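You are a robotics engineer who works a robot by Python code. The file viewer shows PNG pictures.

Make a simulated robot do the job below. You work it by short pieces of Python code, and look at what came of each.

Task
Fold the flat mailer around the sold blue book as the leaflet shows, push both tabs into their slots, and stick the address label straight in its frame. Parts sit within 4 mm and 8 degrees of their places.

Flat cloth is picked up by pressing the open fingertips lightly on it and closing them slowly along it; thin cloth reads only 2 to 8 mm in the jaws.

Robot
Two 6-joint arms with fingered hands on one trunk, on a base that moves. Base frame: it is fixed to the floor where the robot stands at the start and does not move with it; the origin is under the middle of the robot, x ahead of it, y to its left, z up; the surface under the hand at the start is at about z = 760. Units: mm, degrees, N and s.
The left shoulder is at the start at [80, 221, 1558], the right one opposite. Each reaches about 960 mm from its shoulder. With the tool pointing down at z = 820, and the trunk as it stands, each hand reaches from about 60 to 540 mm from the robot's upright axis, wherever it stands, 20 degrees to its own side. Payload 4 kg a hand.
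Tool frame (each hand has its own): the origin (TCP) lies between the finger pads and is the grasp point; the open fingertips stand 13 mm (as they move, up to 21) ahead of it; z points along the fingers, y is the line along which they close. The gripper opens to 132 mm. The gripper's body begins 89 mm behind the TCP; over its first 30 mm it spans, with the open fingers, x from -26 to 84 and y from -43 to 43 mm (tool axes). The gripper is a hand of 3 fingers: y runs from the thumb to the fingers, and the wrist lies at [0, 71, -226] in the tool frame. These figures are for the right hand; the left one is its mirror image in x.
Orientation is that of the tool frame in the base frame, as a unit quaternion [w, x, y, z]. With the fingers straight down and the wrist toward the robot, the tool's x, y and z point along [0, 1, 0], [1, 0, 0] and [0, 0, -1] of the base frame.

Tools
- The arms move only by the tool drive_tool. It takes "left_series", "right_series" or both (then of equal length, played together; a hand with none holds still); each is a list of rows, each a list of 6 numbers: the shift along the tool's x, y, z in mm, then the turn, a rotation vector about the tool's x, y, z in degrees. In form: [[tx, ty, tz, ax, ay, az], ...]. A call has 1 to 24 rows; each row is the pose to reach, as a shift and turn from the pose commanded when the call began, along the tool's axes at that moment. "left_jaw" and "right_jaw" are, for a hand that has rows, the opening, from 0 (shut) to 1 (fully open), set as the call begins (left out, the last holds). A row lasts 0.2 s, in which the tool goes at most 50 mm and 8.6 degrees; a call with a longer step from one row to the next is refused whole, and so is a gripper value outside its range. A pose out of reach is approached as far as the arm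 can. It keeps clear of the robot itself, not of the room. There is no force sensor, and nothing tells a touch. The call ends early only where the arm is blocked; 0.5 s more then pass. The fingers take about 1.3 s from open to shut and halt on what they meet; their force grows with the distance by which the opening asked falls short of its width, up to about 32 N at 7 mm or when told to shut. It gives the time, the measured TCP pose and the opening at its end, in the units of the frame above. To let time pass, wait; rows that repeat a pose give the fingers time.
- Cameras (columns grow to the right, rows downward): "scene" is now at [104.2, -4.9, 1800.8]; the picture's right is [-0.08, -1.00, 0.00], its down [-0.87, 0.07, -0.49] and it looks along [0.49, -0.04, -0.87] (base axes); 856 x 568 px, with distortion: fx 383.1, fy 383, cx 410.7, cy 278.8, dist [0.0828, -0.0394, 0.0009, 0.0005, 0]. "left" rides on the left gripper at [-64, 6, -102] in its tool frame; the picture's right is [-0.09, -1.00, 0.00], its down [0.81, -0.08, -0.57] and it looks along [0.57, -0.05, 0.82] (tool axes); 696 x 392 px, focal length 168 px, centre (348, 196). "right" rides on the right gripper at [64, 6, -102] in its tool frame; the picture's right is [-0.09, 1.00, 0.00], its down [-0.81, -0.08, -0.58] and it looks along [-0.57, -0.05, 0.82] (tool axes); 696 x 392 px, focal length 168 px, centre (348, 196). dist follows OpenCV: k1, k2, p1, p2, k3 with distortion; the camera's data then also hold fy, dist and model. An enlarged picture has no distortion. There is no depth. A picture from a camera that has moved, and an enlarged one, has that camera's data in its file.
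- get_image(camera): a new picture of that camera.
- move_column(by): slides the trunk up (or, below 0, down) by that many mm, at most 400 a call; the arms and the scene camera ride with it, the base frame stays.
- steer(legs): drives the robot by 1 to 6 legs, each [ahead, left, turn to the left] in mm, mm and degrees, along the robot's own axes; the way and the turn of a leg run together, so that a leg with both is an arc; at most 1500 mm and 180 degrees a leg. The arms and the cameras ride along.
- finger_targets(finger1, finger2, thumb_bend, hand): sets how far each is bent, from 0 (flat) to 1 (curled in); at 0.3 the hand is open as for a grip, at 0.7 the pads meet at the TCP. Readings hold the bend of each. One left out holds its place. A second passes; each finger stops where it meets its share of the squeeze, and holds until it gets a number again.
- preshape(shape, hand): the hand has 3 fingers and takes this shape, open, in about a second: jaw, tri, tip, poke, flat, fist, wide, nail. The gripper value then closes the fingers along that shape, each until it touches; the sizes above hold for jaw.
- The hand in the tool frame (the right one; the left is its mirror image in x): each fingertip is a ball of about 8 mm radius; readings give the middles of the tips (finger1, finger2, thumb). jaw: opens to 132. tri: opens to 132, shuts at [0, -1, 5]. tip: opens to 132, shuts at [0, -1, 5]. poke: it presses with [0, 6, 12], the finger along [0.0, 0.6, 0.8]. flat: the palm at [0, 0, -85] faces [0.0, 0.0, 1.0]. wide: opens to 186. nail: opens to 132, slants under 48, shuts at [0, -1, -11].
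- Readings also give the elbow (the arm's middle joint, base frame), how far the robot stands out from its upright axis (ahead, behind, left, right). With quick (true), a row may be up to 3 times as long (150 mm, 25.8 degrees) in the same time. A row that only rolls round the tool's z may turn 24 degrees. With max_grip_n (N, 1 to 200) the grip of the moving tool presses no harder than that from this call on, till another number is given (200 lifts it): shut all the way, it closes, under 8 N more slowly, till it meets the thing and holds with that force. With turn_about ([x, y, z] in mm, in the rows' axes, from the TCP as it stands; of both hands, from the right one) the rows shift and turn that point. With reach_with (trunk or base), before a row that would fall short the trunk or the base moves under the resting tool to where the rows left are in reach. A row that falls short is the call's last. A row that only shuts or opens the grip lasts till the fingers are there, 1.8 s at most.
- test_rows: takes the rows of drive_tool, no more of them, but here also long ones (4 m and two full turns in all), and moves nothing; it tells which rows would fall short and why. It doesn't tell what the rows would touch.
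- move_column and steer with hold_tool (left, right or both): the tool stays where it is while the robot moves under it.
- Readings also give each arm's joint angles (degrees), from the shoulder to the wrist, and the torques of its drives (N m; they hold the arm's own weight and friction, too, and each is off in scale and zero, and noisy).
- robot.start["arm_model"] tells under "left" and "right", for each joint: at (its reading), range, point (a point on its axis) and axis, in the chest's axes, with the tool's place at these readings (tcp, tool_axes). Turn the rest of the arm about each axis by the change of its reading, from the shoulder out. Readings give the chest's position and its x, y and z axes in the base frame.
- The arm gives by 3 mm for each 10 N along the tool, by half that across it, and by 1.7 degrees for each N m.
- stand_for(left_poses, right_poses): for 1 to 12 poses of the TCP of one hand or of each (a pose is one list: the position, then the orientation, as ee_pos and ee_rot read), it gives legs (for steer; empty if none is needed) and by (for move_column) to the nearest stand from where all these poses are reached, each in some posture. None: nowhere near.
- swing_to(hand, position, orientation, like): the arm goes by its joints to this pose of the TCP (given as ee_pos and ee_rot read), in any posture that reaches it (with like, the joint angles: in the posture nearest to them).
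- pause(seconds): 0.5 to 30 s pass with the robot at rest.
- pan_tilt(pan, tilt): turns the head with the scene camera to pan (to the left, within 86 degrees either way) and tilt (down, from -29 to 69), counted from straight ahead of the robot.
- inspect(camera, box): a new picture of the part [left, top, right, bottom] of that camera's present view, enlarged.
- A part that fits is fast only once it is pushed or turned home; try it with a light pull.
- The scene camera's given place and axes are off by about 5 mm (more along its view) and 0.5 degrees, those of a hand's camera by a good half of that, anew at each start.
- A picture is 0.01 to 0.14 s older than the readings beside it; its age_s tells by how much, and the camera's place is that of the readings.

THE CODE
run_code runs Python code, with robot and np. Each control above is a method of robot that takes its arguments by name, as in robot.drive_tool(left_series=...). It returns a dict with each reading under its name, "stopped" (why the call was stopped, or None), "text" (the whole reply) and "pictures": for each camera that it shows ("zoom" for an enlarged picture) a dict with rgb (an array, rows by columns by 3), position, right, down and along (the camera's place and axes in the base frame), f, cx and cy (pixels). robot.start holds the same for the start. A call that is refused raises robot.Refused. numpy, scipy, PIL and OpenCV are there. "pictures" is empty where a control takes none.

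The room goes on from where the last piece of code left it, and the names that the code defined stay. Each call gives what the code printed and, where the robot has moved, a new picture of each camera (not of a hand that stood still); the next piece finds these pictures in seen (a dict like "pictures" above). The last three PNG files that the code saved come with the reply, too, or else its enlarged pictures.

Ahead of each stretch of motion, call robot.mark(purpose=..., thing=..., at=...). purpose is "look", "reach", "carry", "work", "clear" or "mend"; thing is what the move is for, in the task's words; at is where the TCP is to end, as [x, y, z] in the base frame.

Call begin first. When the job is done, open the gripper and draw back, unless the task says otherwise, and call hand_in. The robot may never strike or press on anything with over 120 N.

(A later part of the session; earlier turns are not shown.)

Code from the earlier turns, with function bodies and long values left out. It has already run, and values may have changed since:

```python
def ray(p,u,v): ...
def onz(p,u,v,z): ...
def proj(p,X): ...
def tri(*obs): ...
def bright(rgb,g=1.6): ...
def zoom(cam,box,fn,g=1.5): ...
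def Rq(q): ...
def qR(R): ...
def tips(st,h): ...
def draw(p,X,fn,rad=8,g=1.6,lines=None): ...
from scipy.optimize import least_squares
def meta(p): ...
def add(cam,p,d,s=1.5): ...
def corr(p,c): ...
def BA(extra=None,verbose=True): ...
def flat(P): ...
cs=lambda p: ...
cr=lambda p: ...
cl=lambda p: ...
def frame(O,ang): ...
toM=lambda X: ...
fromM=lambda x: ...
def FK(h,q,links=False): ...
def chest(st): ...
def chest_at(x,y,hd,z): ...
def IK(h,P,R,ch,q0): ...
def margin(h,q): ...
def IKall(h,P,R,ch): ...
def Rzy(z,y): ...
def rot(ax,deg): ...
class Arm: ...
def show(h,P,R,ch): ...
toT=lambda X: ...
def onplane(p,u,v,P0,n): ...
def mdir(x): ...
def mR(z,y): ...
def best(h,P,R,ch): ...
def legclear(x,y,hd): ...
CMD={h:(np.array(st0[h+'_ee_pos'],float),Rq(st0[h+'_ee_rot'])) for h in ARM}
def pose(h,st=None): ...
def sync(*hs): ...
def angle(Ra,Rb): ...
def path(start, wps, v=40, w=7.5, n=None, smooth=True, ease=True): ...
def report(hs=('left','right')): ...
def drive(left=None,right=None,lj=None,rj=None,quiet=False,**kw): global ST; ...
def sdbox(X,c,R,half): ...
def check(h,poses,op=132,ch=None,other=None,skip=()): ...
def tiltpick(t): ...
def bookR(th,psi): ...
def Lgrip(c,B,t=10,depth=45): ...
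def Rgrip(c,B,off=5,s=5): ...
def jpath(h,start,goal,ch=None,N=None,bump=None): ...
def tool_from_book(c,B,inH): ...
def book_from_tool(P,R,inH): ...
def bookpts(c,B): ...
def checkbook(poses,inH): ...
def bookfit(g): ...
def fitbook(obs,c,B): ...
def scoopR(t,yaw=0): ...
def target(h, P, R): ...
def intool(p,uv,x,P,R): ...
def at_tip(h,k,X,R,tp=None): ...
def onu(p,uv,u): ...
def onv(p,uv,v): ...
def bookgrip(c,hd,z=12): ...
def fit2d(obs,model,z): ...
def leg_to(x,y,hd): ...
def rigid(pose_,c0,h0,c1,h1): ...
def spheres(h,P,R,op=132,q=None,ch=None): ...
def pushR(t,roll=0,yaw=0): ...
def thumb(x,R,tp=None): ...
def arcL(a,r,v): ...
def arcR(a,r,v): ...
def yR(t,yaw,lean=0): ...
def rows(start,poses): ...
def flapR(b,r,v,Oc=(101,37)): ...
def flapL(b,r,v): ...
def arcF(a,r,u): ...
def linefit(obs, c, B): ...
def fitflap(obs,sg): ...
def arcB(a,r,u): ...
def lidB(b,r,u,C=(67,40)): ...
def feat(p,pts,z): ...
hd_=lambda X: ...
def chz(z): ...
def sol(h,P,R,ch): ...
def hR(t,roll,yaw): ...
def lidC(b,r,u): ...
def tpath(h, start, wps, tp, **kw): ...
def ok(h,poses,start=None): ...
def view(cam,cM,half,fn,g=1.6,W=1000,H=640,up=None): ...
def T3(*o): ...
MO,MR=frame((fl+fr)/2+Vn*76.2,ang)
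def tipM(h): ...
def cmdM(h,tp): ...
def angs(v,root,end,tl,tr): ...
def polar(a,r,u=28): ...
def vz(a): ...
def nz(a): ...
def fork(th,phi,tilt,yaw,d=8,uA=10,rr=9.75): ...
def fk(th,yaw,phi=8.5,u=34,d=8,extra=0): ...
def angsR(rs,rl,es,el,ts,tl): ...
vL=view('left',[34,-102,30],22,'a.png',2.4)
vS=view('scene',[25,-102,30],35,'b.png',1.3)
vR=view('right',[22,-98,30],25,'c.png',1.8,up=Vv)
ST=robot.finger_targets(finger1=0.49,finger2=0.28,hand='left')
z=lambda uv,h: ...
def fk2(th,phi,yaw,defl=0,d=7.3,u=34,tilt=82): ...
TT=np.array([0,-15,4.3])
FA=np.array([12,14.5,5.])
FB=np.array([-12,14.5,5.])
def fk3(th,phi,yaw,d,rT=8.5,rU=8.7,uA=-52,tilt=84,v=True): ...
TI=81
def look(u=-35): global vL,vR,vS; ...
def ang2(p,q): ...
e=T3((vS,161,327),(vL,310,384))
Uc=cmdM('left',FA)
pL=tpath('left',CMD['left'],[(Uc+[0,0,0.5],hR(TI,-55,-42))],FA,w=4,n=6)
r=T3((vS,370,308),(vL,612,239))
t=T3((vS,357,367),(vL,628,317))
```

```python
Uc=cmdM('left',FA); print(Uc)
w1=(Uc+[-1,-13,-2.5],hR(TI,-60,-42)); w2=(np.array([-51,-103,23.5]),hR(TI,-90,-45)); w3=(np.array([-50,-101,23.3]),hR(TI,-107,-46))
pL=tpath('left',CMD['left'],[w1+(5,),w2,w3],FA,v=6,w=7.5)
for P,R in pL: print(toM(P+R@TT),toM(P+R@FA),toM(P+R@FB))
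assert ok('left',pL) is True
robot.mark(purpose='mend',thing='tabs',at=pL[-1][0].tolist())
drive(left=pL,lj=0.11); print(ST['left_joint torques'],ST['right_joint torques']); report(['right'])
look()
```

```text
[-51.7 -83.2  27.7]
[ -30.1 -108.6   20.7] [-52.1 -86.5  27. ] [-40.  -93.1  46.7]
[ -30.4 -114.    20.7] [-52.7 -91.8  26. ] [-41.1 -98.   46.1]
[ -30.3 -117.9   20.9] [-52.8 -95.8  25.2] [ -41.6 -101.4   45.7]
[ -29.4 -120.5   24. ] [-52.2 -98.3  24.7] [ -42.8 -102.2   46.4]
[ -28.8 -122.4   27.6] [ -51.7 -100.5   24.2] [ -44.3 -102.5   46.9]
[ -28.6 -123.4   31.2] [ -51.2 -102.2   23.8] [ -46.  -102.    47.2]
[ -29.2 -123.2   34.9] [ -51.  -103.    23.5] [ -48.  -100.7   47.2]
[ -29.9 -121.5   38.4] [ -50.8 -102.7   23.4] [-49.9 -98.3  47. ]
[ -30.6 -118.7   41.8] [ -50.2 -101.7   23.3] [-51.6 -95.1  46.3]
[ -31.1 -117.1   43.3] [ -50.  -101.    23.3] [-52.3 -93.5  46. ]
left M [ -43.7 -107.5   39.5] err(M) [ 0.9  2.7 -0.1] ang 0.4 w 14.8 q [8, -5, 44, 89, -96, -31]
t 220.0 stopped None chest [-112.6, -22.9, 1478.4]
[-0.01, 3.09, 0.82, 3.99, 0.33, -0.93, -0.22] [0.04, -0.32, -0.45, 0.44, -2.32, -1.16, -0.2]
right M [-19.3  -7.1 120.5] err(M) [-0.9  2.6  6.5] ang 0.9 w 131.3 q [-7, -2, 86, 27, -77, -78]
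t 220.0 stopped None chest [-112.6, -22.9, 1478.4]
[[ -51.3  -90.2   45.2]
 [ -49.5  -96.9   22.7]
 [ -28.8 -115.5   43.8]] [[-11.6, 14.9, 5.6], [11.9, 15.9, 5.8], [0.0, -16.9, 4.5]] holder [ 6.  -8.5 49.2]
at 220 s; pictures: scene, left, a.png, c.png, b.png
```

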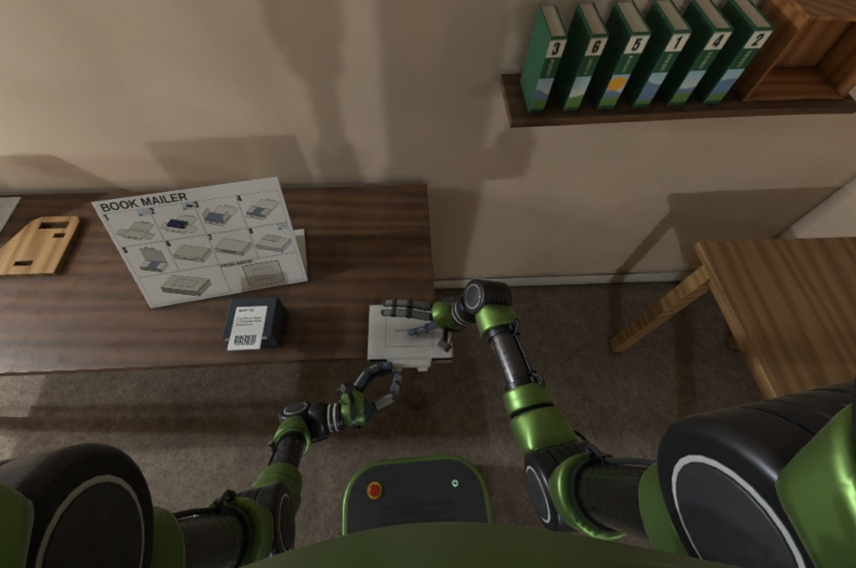

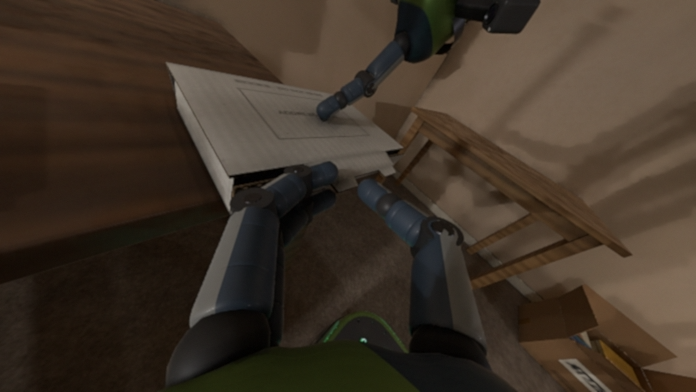

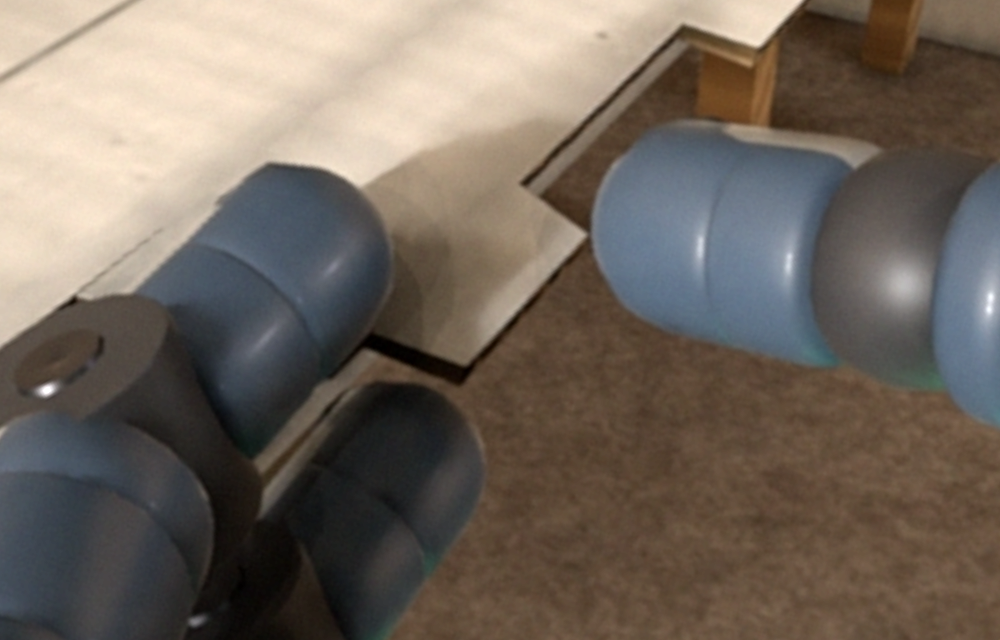

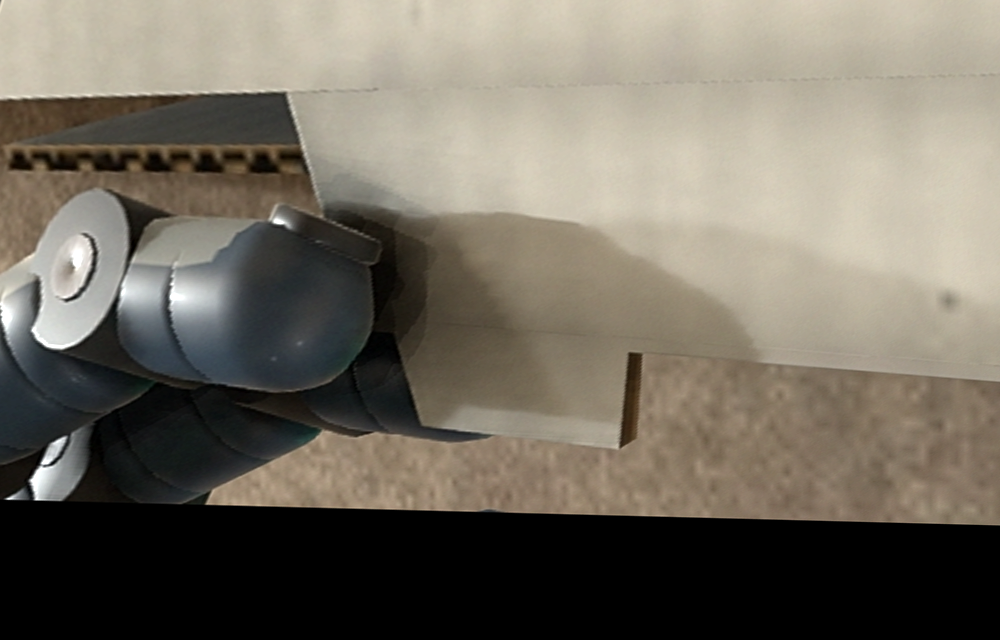

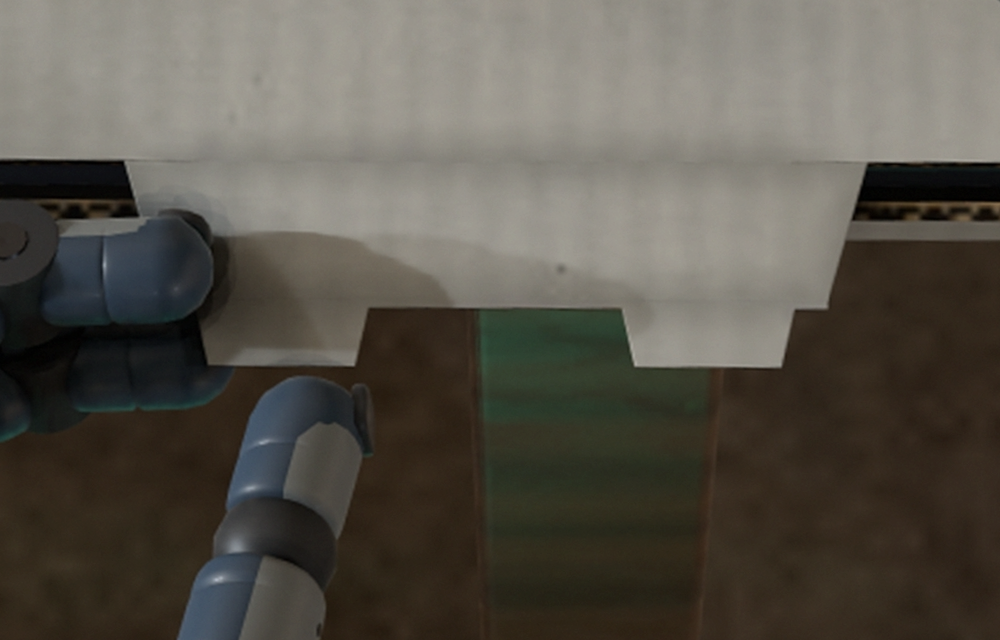

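```python
r=T3((vS,369,308),(vL,524,183)); t=T3((vS,356,366),(vL,586,235)); t2=T3((vS,209,365),(vL,470,365)); print(r,t,t2,ang2(r[0],t[0]))
print('thumb',T3((vS,301,430),(vL,700,228)),'f2',T3((vS,181,358),(vL,392,472)))
H0=np.array([0,-70.7,36.4])
TT=np.array([0,-14.2,4.3]); FA=np.array([12,13.6,5.3]); FB=np.array([-12,13.6,5.3])
S=[fk3(0,7,-48,11,11,10.5,-49.5,TI),fk3(0,7,-48,11,9.4,9.4,-49.5,TI),fk3(12,17,-44,10.3,8.2,6.8,-49.5,TI),fk3(25,20,-41,9.6,6.8,5.5,-49.5,TI),fk3(50,18,-38,8.5,6.8,5.5,-49.5,TI)]
fk3(75,15,-37,8,6.8,6.3,-49.5,TI)
off=np.array([-0.5,0.3,0.8])
pA=tpath('left',CMD['left'],[(S[0][0]+off,S[0][1])],TT,v=5,n=4)
pB=tpath('left',pA[-1],[(T+off,R) for T,R in S[1:]],TT,v=2.5,w=5)
print(len(pA),len(pB),ok('left',pA+pB))
for P,R in pA+pB: print(toM(P+R@TT),toM(P+R@FA),toM(P+R@FB))
```

```text
(array([-19.6, -93.6,  35.8]), [0.2, 0.2]) (array([ -21.6, -101.7,   33.7]), [0.0, 0.0]) (array([ -43.6, -101.8,   33.9]), [0.2, 0.2]) (14.6, 8.4)
thumb (array([ -29.2, -115.3,   44.3]), [0.6, 0.6]) f2 (array([-48.6, -97. ,  22.9]), [0.2, 0.2])
th 0 roll -107.6 b 2.1 T [ -32.6 -103.9   43.4] U [-49.5 -88.3  23.7] f1 over strip 11.0
th 0 roll -100.4 b 4.4 T [ -31.4 -103.7   41.8] U [-49.5 -86.1  25. ] f1 over strip 13.0
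th 12 roll -79.9 b 5.7 T [ -28.2 -103.9   32.4] U [-49.5 -83.5  25.4] f1 over strip 15.6
th 25 roll -67.5 b 7.5 T [ -27.3 -102.1   27.2] U [-49.5 -81.6  26.6] f1 over strip 16.2
th 50 roll -60.8 b 9.0 T [ -26.7 -100.3   24.5] U [-49.5 -80.6  27.4] f1 over strip 15.6
th 75 roll -57.0 b 11.3 T [-26.7 -97.9  22.9] U [-49.5 -78.5  27.8] f1 over strip 14.3
4 11 True
[ -31.9 -114.2   43.2] [-49.3 -98.9  23.7] [-51.6 -91.3  46.3]
[ -32.4 -109.9   43.6] [-49.6 -94.5  24. ] [-51.8 -86.8  46.6]
[ -32.9 -105.5   44. ] [-49.9 -90.   24.3] [-52.1 -82.3  46.9]
[ -33.1 -103.6   44.2] [-50.  -88.   24.5] [-52.2 -80.2  47.1]
[ -32.7 -103.5   43.7] [-50.  -87.2  25. ] [-51.5 -80.1  47.9]
[ -31.9 -103.4   42.6] [-50.  -85.8  25.8] [-50.1 -80.1  49.2]
[ -31.2 -103.4   40.9] [-50.2 -84.9  26.3] [-49.  -80.6  49.8]
[ -30.4 -103.5   38.7] [-50.2 -84.3  26.2] [-47.7 -81.4  49.9]
[ -29.6 -103.6   36.3] [-50.2 -83.8  26.1] [-46.3 -82.3  49.7]
[ -28.9 -103.6   33.9] [-50.  -83.3  26.1] [-44.9 -83.1  49.5]
[ -28.4 -103.3   31.9] [-50.  -82.8  26.4] [-43.5 -83.9  49.5]
[ -28.1 -102.7   29.9] [-50.1 -82.   26.9] [-42.2 -84.3  49.4]
[ -27.7 -101.8   28. ] [-50.  -81.3  27.4] [-40.8 -84.7  49.3]
[ -27.3 -100.6   26.1] [-50.  -80.6  27.9] [-39.4 -84.9  49. ]
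[ -27.2 -100.    25.3] [-50.  -80.3  28.2] [-38.8 -84.9  48.9]
at 220 s; pictures: scene
```

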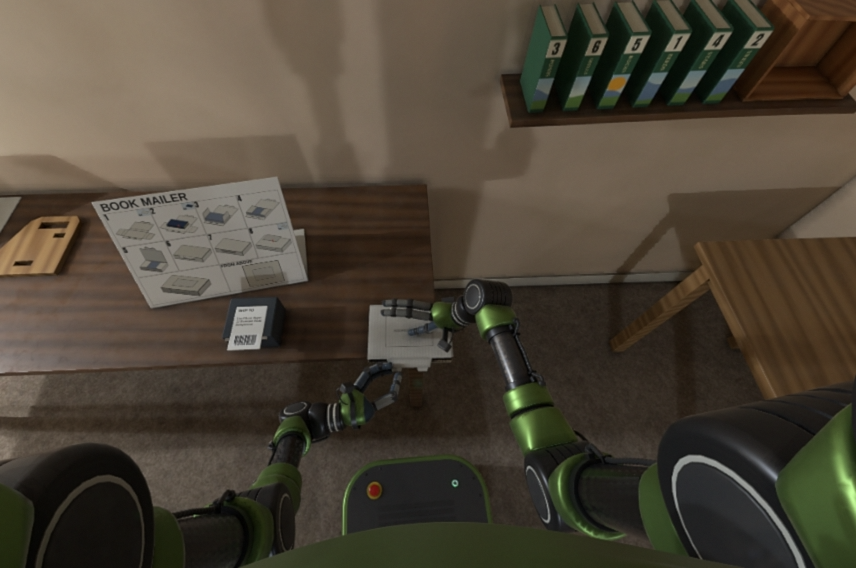

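```python
H0=np.array([0,-71.2,36.6])
T,R=fk3(0,7,-47,11,11,10.5,-50,TI)
pA=tpath('left',CMD['left'],[(T+off,R)],TT,v=5,n=4)
robot.mark(purpose='work',thing='tabs',at=pA[-1][0].tolist())
drive(left=pA,lj=0.085); print(ST['left_fingertips'],toM(tips(ST,'left')))
ft=np.array(ST['left_fingertips']); s_=ft[1,1]-ft[2,1]; print('s',s_)
assert 24<s_<31
TT=ft[2]*[0,1,1]; FA=np.array([12,ft[1,1],ft[1,2]]); FB=FA*[-1,1,1]
S=[fk3(0,7,-47,11,9.4,9.4,-50,TI),fk3(12,17,-43,10.3,8.2,6.8,-50,TI),fk3(25,20,-39,9.6,6.8,5.5,-50.3,TI),fk3(50,18,-35,8.5,6.8,5.5,-50.5,TI)]
pB=tpath('left',CMD['left'],[(T+off,R) for T,R in S],TT,v=2.5,w=5)
assert ok('left',pB) is True
drive(left=pB); print(ST['left_joint torques'])
look()
```

```text
th 0 roll -107.7 b 1.7 T [ -32.9 -104.4   43.6] U [-50.  -89.1  23.8] f1 over strip 11.0
left M [-44.6 -94.9  41.6] err(M) [1.6 2.7 0.8] ang 0.2 w 11.9 q [8, -3, 43, 88, -97, -30]
t 221.4 stopped None chest [-112.4, -22.9, 1478.4]
[[-11.6, 13.3, 5.2], [11.7, 14.5, 4.7], [0.3, -14.9, 4.4]] [[ -51.1  -78.8   47.7]
 [ -50.   -85.9   25.5]
 [ -31.1 -101.9   45.1]]
s 29.4
th 0 roll -99.9 b 4.9 T [ -29.9 -104.2   42. ] U [-50.  -86.1  25.3] f1 over strip 13.1
th 12 roll -80.6 b 5.8 T [ -26.8 -104.4   32.6] U [-50.  -83.8  25.6] f1 over strip 15.6
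th 25 roll -69.1 b 7.1 T [ -25.7 -102.6   27.4] U [-50.3 -82.5  26.6] f1 over strip 16.2
th 50 roll -63.0 b 7.9 T [ -25.  -100.8   24.7] U [-50.5 -82.   27.3] f1 over strip 15.7
left M [-37.  -96.8  30.2] err(M) [ 1.3 -1.3 -2.7] ang 1.7 w 10.8 q [-3, -16, 65, 81, -64, -49]
t 223.9 stopped None chest [-112.7, -22.7, 1478.3]
[-0.71, 5.09, 0.95, 15.46, 1.76, -1.02, -1.12]
[[ -38.3  -86.5   45.4]
 [ -49.   -84.    23.8]
 [ -24.2 -101.9   23. ]] [[-11.6, 13.3, 5.2], [12.6, 13.1, 4.4], [0.3, -14.9, 4.4]] holder [ 8.1 -9.  50.2]
at 224 s; pictures: scene, left, a.png, c.png, b.png
```

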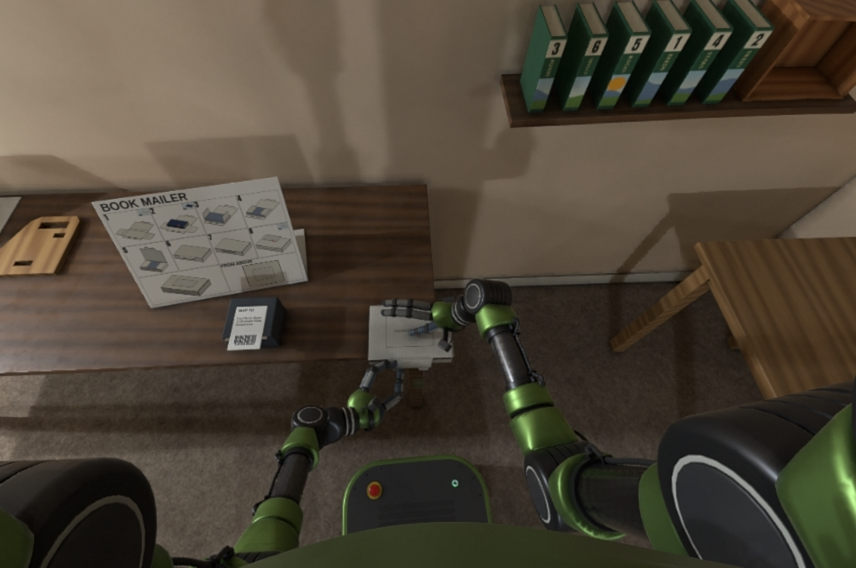

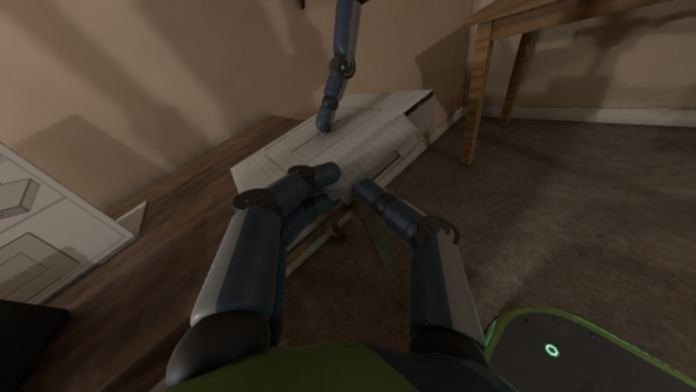

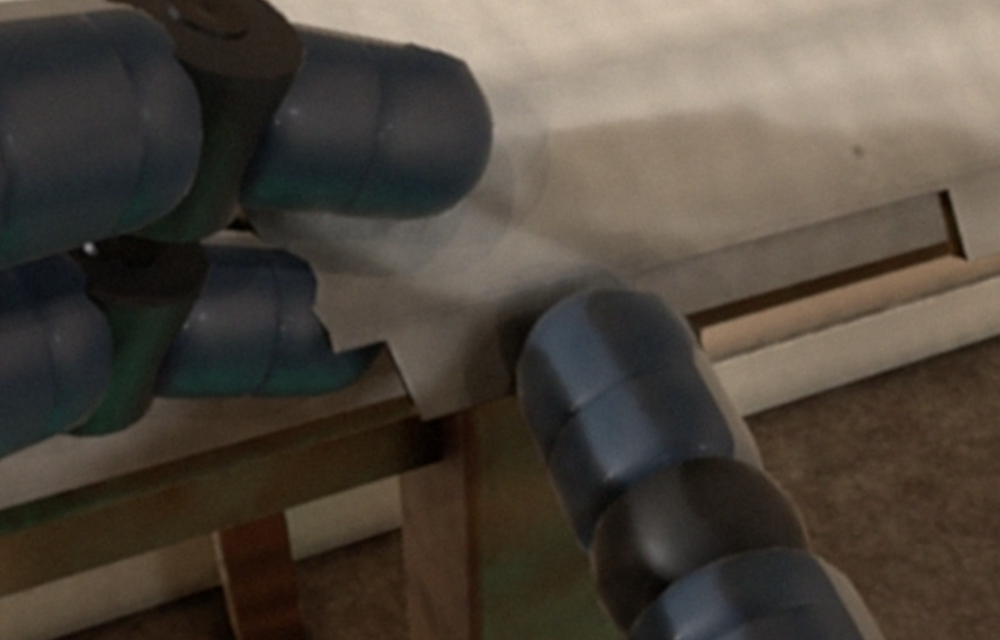

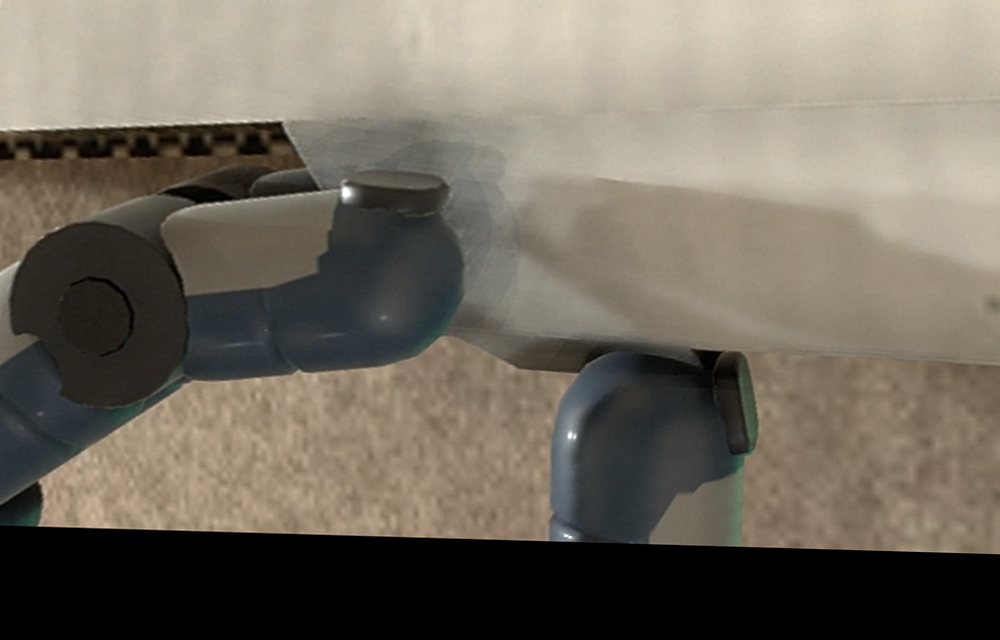

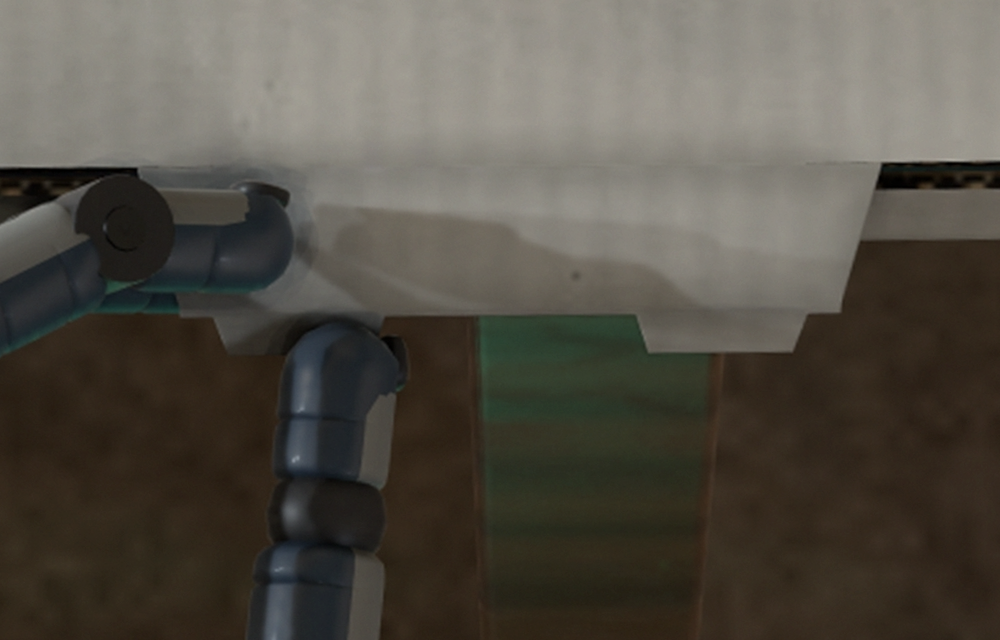

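```python
e=T3((vS,181,316),(vL,334,352)); r=T3((vS,213,316),(vL,387,341)); t=T3((vS,227,354),(vL,421,418))
print('endL',e,'tabroot',r,'tip',t,ang2(r[0],t[0]))
r=T3((vS,636,315),(vL,948,190)); t=T3((vS,649,352),(vL,968,261)); print('R',r,t,ang2(r[0],t[0]))
a=toM(onz(vS,881,161,760+38.2)); b=toM(onz(vS,138,167,760+38.2)); print('root',a,b,ang2((a+b)/2,r[0]))
print('thumb',T3((vS,336,372),(vL,606,378)))
```

```text
endL (array([-48.4, -91.5,  25.9]), [0.0, 0.0]) tabroot (array([-43.4, -91.5,  25.7]), [0.2, 0.2]) tip (array([-41.6, -95.3,  18.2]), [0.2, 0.2]) (63.3, 8.4)
R (array([ 20.8, -92.2,  26.9]), [0.5, 0.5]) (array([ 22.9, -95.8,  19.1]), [0.6, 0.6]) (65.6, 8.6)
root [ 57.4 -71.1  38.2] [-54.5 -71.8  38.2] (28.6, 23.7)
thumb (array([-24.4, -99.6,  21.3]), [0.8, 0.8])
at 224 s; pictures: none, as the robot has not moved
```

```python
def solveR(dv,dz,tilt=TI,x0=(-60,-35)):
    f=lambda x:((hR(tilt,x[0],x[1])@(TT-FA))@MR)[1:]-[dv,dz]
    s=least_squares(f,x0); R=hR(tilt,*s.x); print('roll,yaw',s.x,'T-U',(R@(TT-FA))@MR); return R
Tc,Uc=cmdM('left',TT),cmdM('left',FA); print(Tc,Uc,Tc-Uc)
Tn=Tc+[0,3.8,-2.6]; Un=Uc+[0,0.2,1.6]
Rn=solveR(*(Tn-Un)[1:])
du=((Rn@(TT-FA))@MR)[0]; Tn[0]=Tc[0]+(du-(Tc-Uc)[0])*0.7
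pL=tpath('left',CMD['left'],[(Tn,Rn)],TT,n=5)
print(Tn,ok('left',pL))
drive(left=pL); print(ST['left_joint torques'])
look()
```

```text
[ -25.5 -100.5   25.5] [-51.  -81.7  28.1] [ 25.5 -18.7  -2.6]
roll,yaw [-55.3 -26.6] T-U [ 27.1 -15.1  -6.8]
[-24.4 -96.7  22.9] True
left M [-35.9 -96.4  30.8] err(M) [ 0.8 -2.5 -1.2] ang 1.1 w 11.1 q [-14, -20, 70, 87, -45, -50]
t 225.5 stopped None chest [-112.9, -22.6, 1478.4]
[-0.64, 5.71, 0.96, 15.37, 1.3, -0.69, -0.91]
[[-36.4 -87.2  46.8]
 [-48.8 -86.1  27.2]
 [-23.6 -99.3  21.7]] [[-11.6, 13.3, 5.2], [11.5, 11.8, 3.8], [0.3, -14.9, 4.4]] holder [ 8.4 -8.5 50.1]
at 226 s; pictures: scene, left, a.png, c.png, b.png
```

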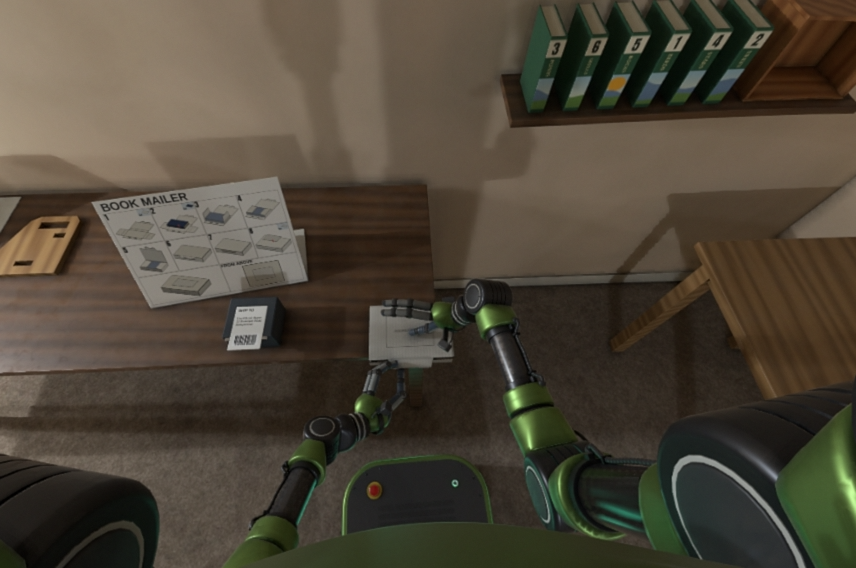

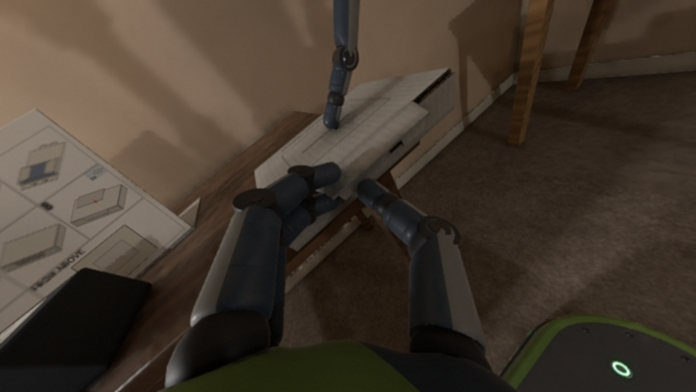

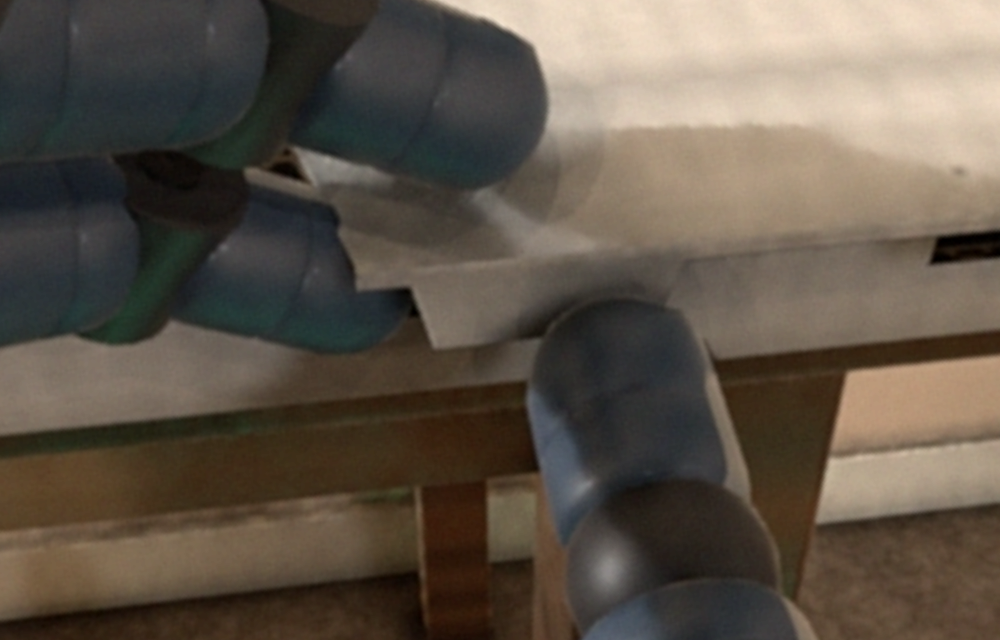

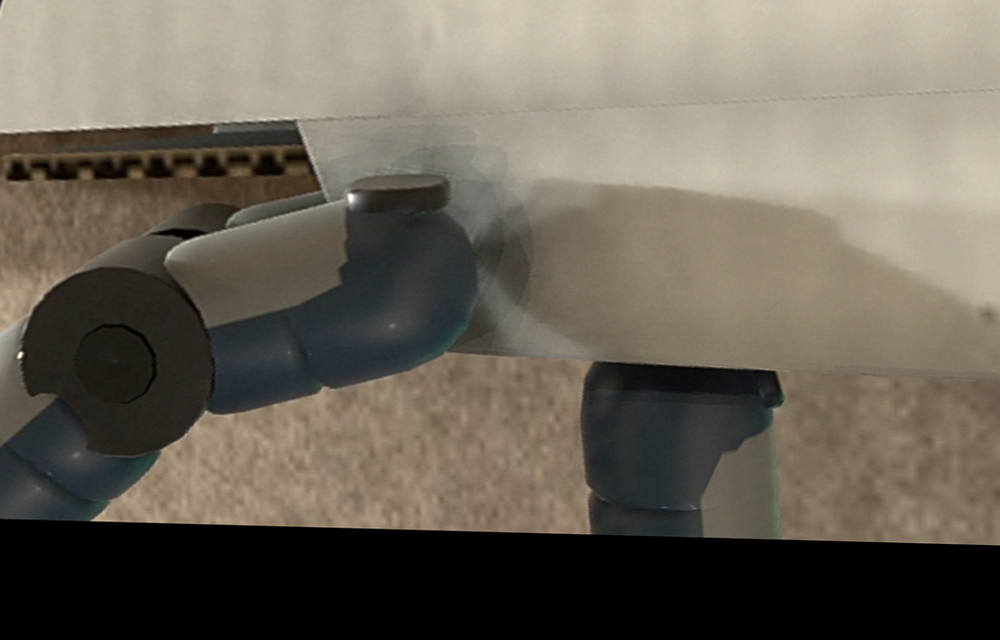

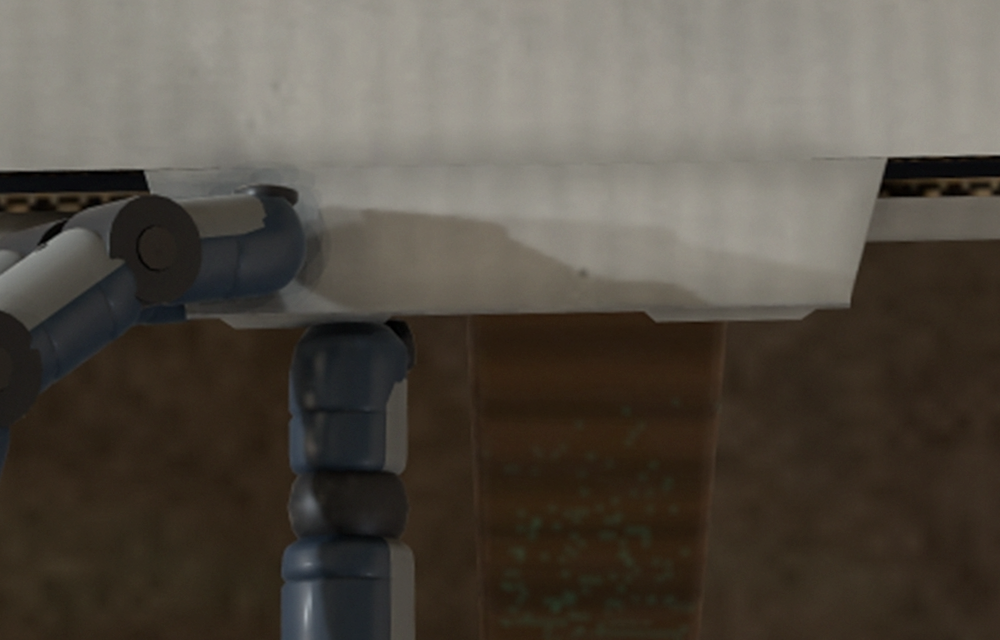

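```python
e=T3((vS,188,318),(vL,357,289)); r=T3((vS,220,318),(vL,412,286)); t=T3((vS,238,328),(vL,433,348))
print('endL',e,'tabroot',r,'tip',t,ang2(r[0],t[0]))
a=toM(onz(vS,886,157,760+38.2)); b=toM(onz(vS,145,170,760+38.2)); print('root',a,b,ang2(b,e[0]))
print('rootL by two',T3((vS,145,170),(vR,297,121)))
print('thumb',T3((vS,343,365),(vL,617,385)))
vL3=view('left',[20,-85,25],80,'a.png',2.2)
vS3=view('scene',[0,-10,35],150,'b.png',1.3)
```

```text
endL (array([-47.2, -93.7,  32.1]), [0.2, 0.2]) tabroot (array([-42.3, -93.6,  31.8]), [0.1, 0.1]) tip (array([-40.2, -92.5,  23.2]), [0.3, 0.3]) (97.3, 8.8)
root [ 58.1 -70.4  38.2] [-53.4 -72.2  38.2] (16.0, 22.3)
rootL by two (array([-53.1, -73.5,  40.4]), [0.5, 0.5])
thumb (array([-23.6, -98.1,  21.2]), [0.4, 0.4])
at 226 s; pictures: a.png, b.png
```

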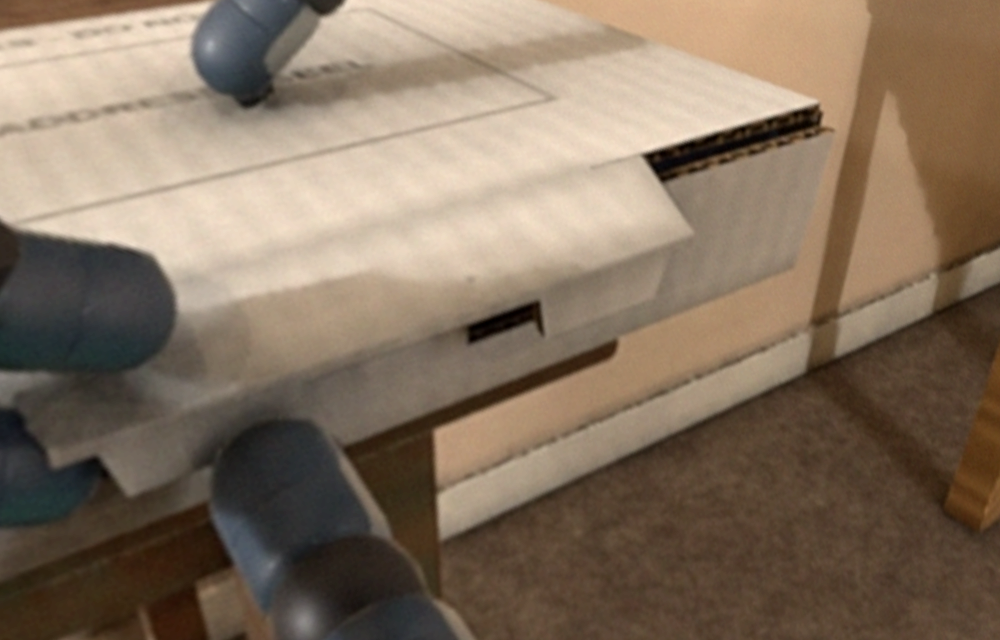

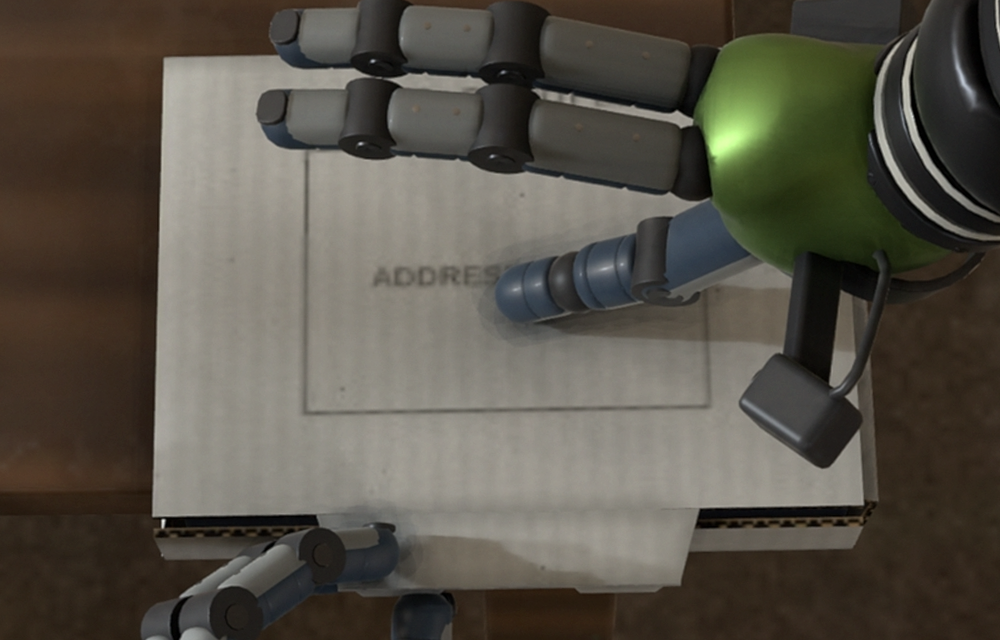

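```python
Tc,Uc=cmdM('left',TT),cmdM('left',FA); print(Tc,Uc,Tc-Uc)
Tn=Tc+[0,5.5,-0.3]; Un=Uc+[0,1.2,0.3]
Rn=solveR(*(Tn-Un)[1:])
du=((Rn@(TT-FA))@MR)[0]; Tn[0]=Tc[0]+(du-(Tc-Uc)[0])*0.5
pL=tpath('left',CMD['left'],[(Tn,Rn)],TT,n=5)
print(Tn,ok('left',pL)); check('left',pL,12,other=([CMD['right']],132),skip=('strip','book'))
assert ok('left',pL) is True
drive(left=pL); print(ST['left_joint torques'])
look()
vL3=view('left',[15,-85,25],70,'c.png',2.2)
```

```text
[-24.4 -96.7  22.9] [-51.5 -81.5  29.7] [ 27.1 -15.1  -6.8]
roll,yaw [-54.1 -17.8] T-U [ 28.9 -10.8  -7.4]
[-23.5 -91.2  22.6] True
left 5 rows; margin (46, 4, [-26, -20, 71, 101, -28, -52]) jump 4 end [-26, -20, 71, 101, -28, -52] {'table': (31, 3, 0), 'hand': (63, 4, (5, 10))}
left M [-35.7 -95.1  28.6] err(M) [ 0.2 -4.8 -3.4] ang 0.7 w 11.3 q [-27, -21, 71, 102, -28, -53]
t 227.1 stopped None chest [-113.9, -21.4, 1477.5]
[1.0, 6.76, 0.53, 15.84, 0.56, -0.15, -0.56]
[[-37.1 -86.3  44.7]
 [-51.  -84.8  26.3]
 [-23.5 -96.2  19.1]] [[-11.6, 13.3, 5.2], [11.5, 13.6, 5.3], [0.3, -14.9, 4.4]] holder [ 7.6 -8.8 49.3]
at 227 s; pictures: scene, left, a.png, b.png, c.png
```

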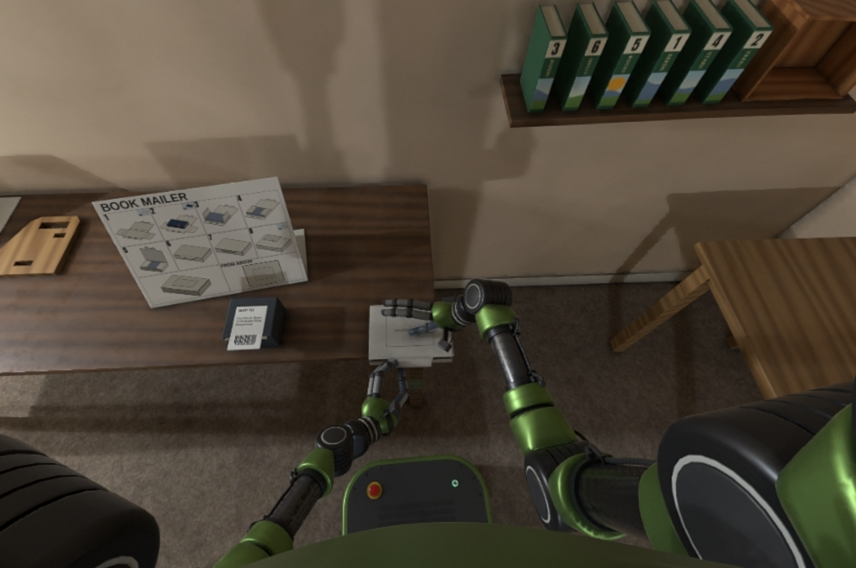

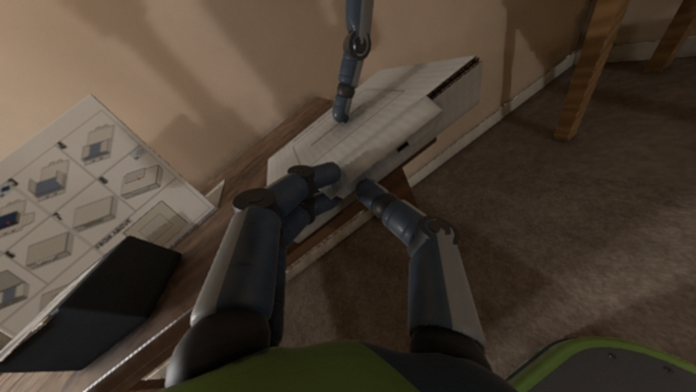

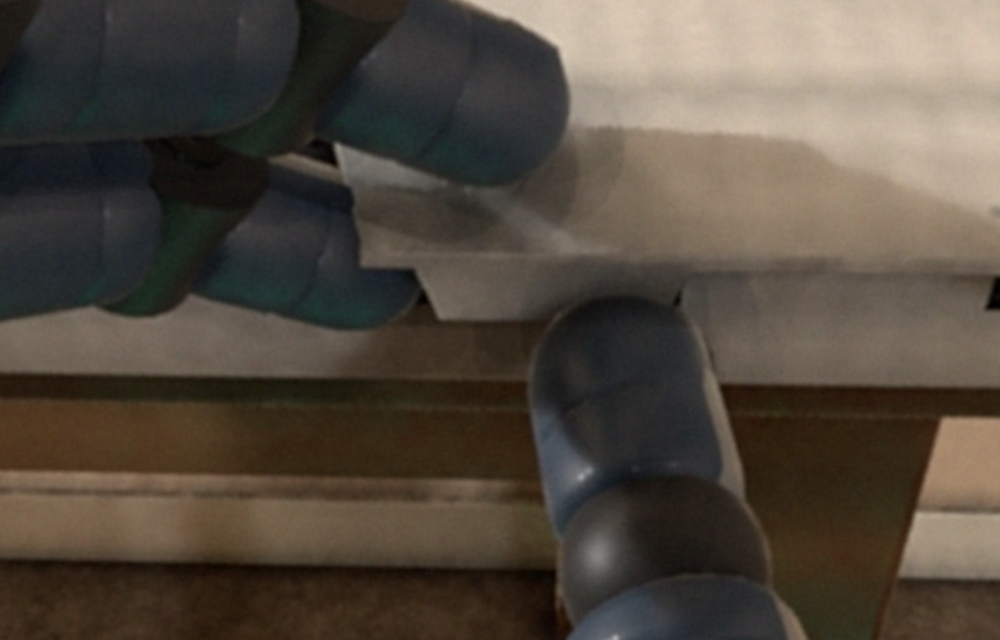

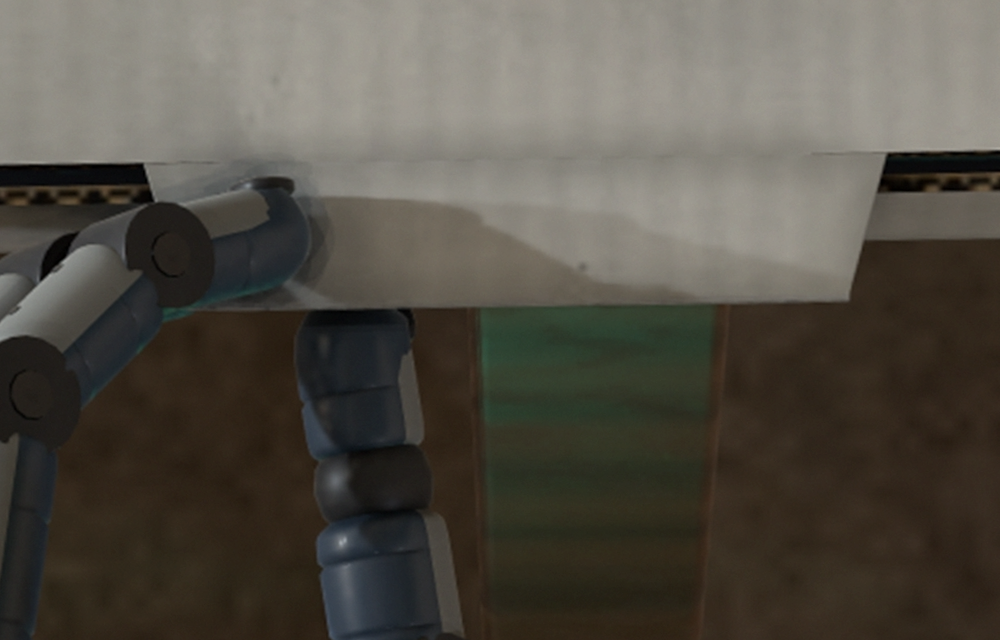

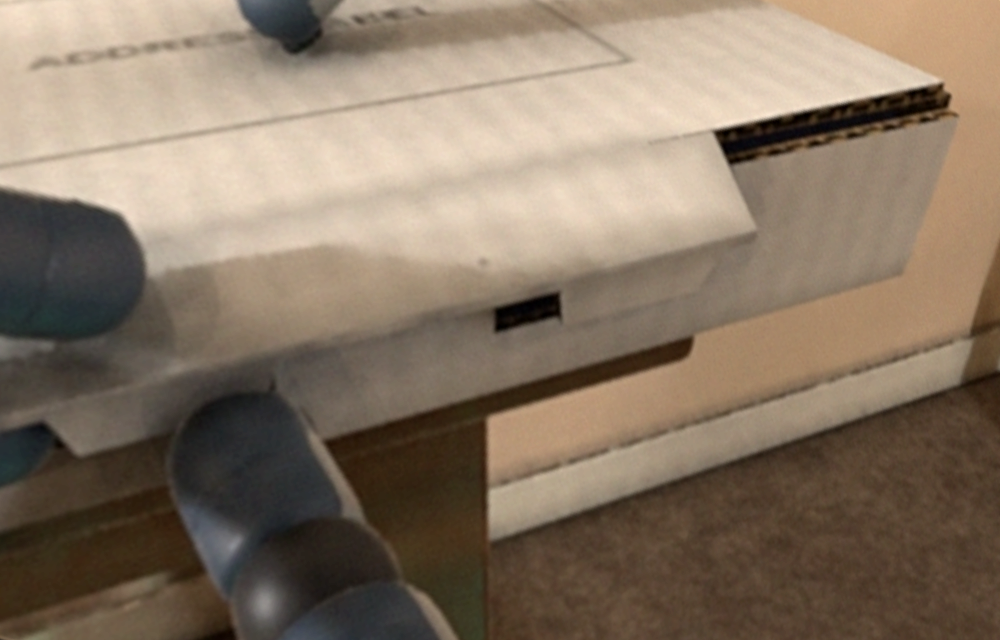

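```python
eR=T3((vS,849,300),(vL3,756,236)); rR=T3((vS,886,152),(vL3,715,131)); print(eR,rR,ang2(rR[0],eR[0]))
def tabang(v,rootuv,tipuv,vroot):
    r=onv(v,rootuv,vroot)
    best=None
    for a in np.arange(60,175,0.5):
        for du in (2.,-2.):
            t=r+8.8*vz(a)+[du,0,0]; e=np.linalg.norm(proj(v,fromM(t))[0]-tipuv)
            if best is None or e<best[0]: best=(round(e,1),a,du,t)
    return r,best
print(tabang(vL,(414,269),(440,320),-92.6))
print(tabang(vL3,(718,244),(695,292),eR[0][1]))
print(tabang(vL3,(560,292),(562,321),eR[0][1]-0.4))
print('thumb',onv(vL,(619,385),-95.5))
```

```text
(array([ 52.4, -91.3,  33.2]), [0.1, 0.1]) (array([ 58.2, -70.4,  40.1]), [0.2, 0.2]) (18.2, 22.0)
(array([-43.4, -92.6,  32.1]), (np.float64(0.2), np.float64(109.0), 2.0, array([-41.4, -89.7,  23.8])))
(array([ 45.7, -91.3,  33.4]), (np.float64(2.4), np.float64(100.5), -2.0, array([ 43.7, -89.7,  24.8])))
(array([ 20.7, -91.7,  32.1]), (np.float64(3.9), np.float64(116.0), 2.0, array([ 22.7, -87.9,  24.2])))
thumb [-23.5 -95.5  20.7]
at 227 s; pictures: none, as the robot has not moved
```

```python
Bc=cmdM('left',FB); print(Bc,cmdM('left',FA),cmdM('left',TT))
wps=[(Bc+[-5,-6,-2.5],hR(TI,-63,-20)),(Bc+[-13,-13,-3],hR(TI,-68,-22)),(Bc+[-14,-32,-3],hR(80,-66,-24))]
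pA=tpath('left',CMD['left'],wps,FB,v=6,n=6)
for P,R in pA: print(toM(P+R@TT),toM(P+R@FA),toM(P+R@FB))
Rq_=hR(90,28,-27); TQ=np.array([0,-30.3,4.2])
g=thumb([29,-116,19],Rq_,TQ); print(toM(g[0]))
pB=path(pA[-1],[(fromM([0,-138,40]),hR(72,-22,-27)),(fromM([28,-135,44]),hR(78,10,-27)),g],v=30,w=8)
for P,R in pB: print(toM(P+R@TQ).round(),toM(P+R@[12,30,5]).round(),sol('left',P,R,chest(ST)))
print(len(pB),ok('left',pA+pB)); check('left',pB,44,other=([CMD['right']],132))
for x in ([29,-90,22],[2,-80,25]): print(ok('left',pA[-1:]+pB+[thumb(x,Rq_,TQ)]))
```

```text
[-38.1 -81.7  49.2] [-52.4 -80.3  30. ] [-23.5 -91.2  22.6]
[-24.  -95.   22.4] [-53.3 -83.8  27.4] [-40.5 -84.9  47.6]
[ -27.3 -101.4   23.4] [-56.7 -89.7  25. ] [-45.9 -90.1  46.5]
[ -31.6 -107.1   24.4] [-60.9 -94.9  24.2] [-51.3 -95.   46.2]
[ -34.1 -113.8   24.1] [ -63.2 -101.1   24.4] [ -53.2 -101.4   46.2]
[ -34.5 -122.3   23.8] [ -63.4 -109.2   24.5] [ -53.1 -109.6   46.2]
[ -33.7 -126.6   23.7] [ -62.5 -113.2   24.6] [ -52.1 -113.7   46.2]
[  39.8 -126.2   45.8]
[ -18. -136.   17.] [ -70. -108.   34.] (43, [-15, -23, 72, 93, -45, -48])
[ -12. -140.   15.] [ -60. -111.   40.] (41, [-21, -25, 76, 86, -38, -44])
[  -6. -143.   14.] [ -50. -113.   45.] (40, [-26, -26, 80, 76, -31, -36])
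[  -1. -146.   13.] [ -39. -115.   50.] (40, [-32, -26, 83, 61, -26, -24])
[   3. -147.   12.] [ -29. -116.   55.] (39, [-38, -27, 86, 41, -24, -6])
[   7. -147.   12.] [ -18. -117.   59.] (40, [-43, -26, 88, 20, -25, 12])
[  10. -146.   12.] [  -8. -118.   63.] (40, [-48, -26, 88, 2, -27, 27])
[  14. -144.   12.] [   2. -119.   67.] (41, [-53, -25, 87, -15, -29, 40])
[  18. -141.   12.] [  12. -120.   70.] (43, [-58, -23, 86, -28, -33, 49])
[  21. -137.   13.] [  22. -121.   73.] (44, [-61, -22, 84, -37, -37, 54])
[  24. -132.   14.] [  30. -122.   75.] (42, [-65, -20, 81, -47, -41, 60])
[  26. -126.   16.] [  37. -123.   76.] (39, [-68, -18, 76, -59, -44, 68])
[  28. -119.   18.] [  43. -123.   78.] (37, [-70, -15, 70, -69, -48, 75])
[  29. -116.   19.] [  45. -123.   78.] (36, [-71, -14, 67, -73, -50, 78])
14 True
left 14 rows; margin (36, 13, [-71, -14, 67, -73, -50, 78]) jump 21 end [-71, -14, 67, -73, -50, 78] {'table': (56, 0, 0), 'book': (23, 0, 0), 'strip': (-2, 2, 0), 'hand': (61, 13, (0, 19))}
True
True
at 227 s; pictures: scene
```

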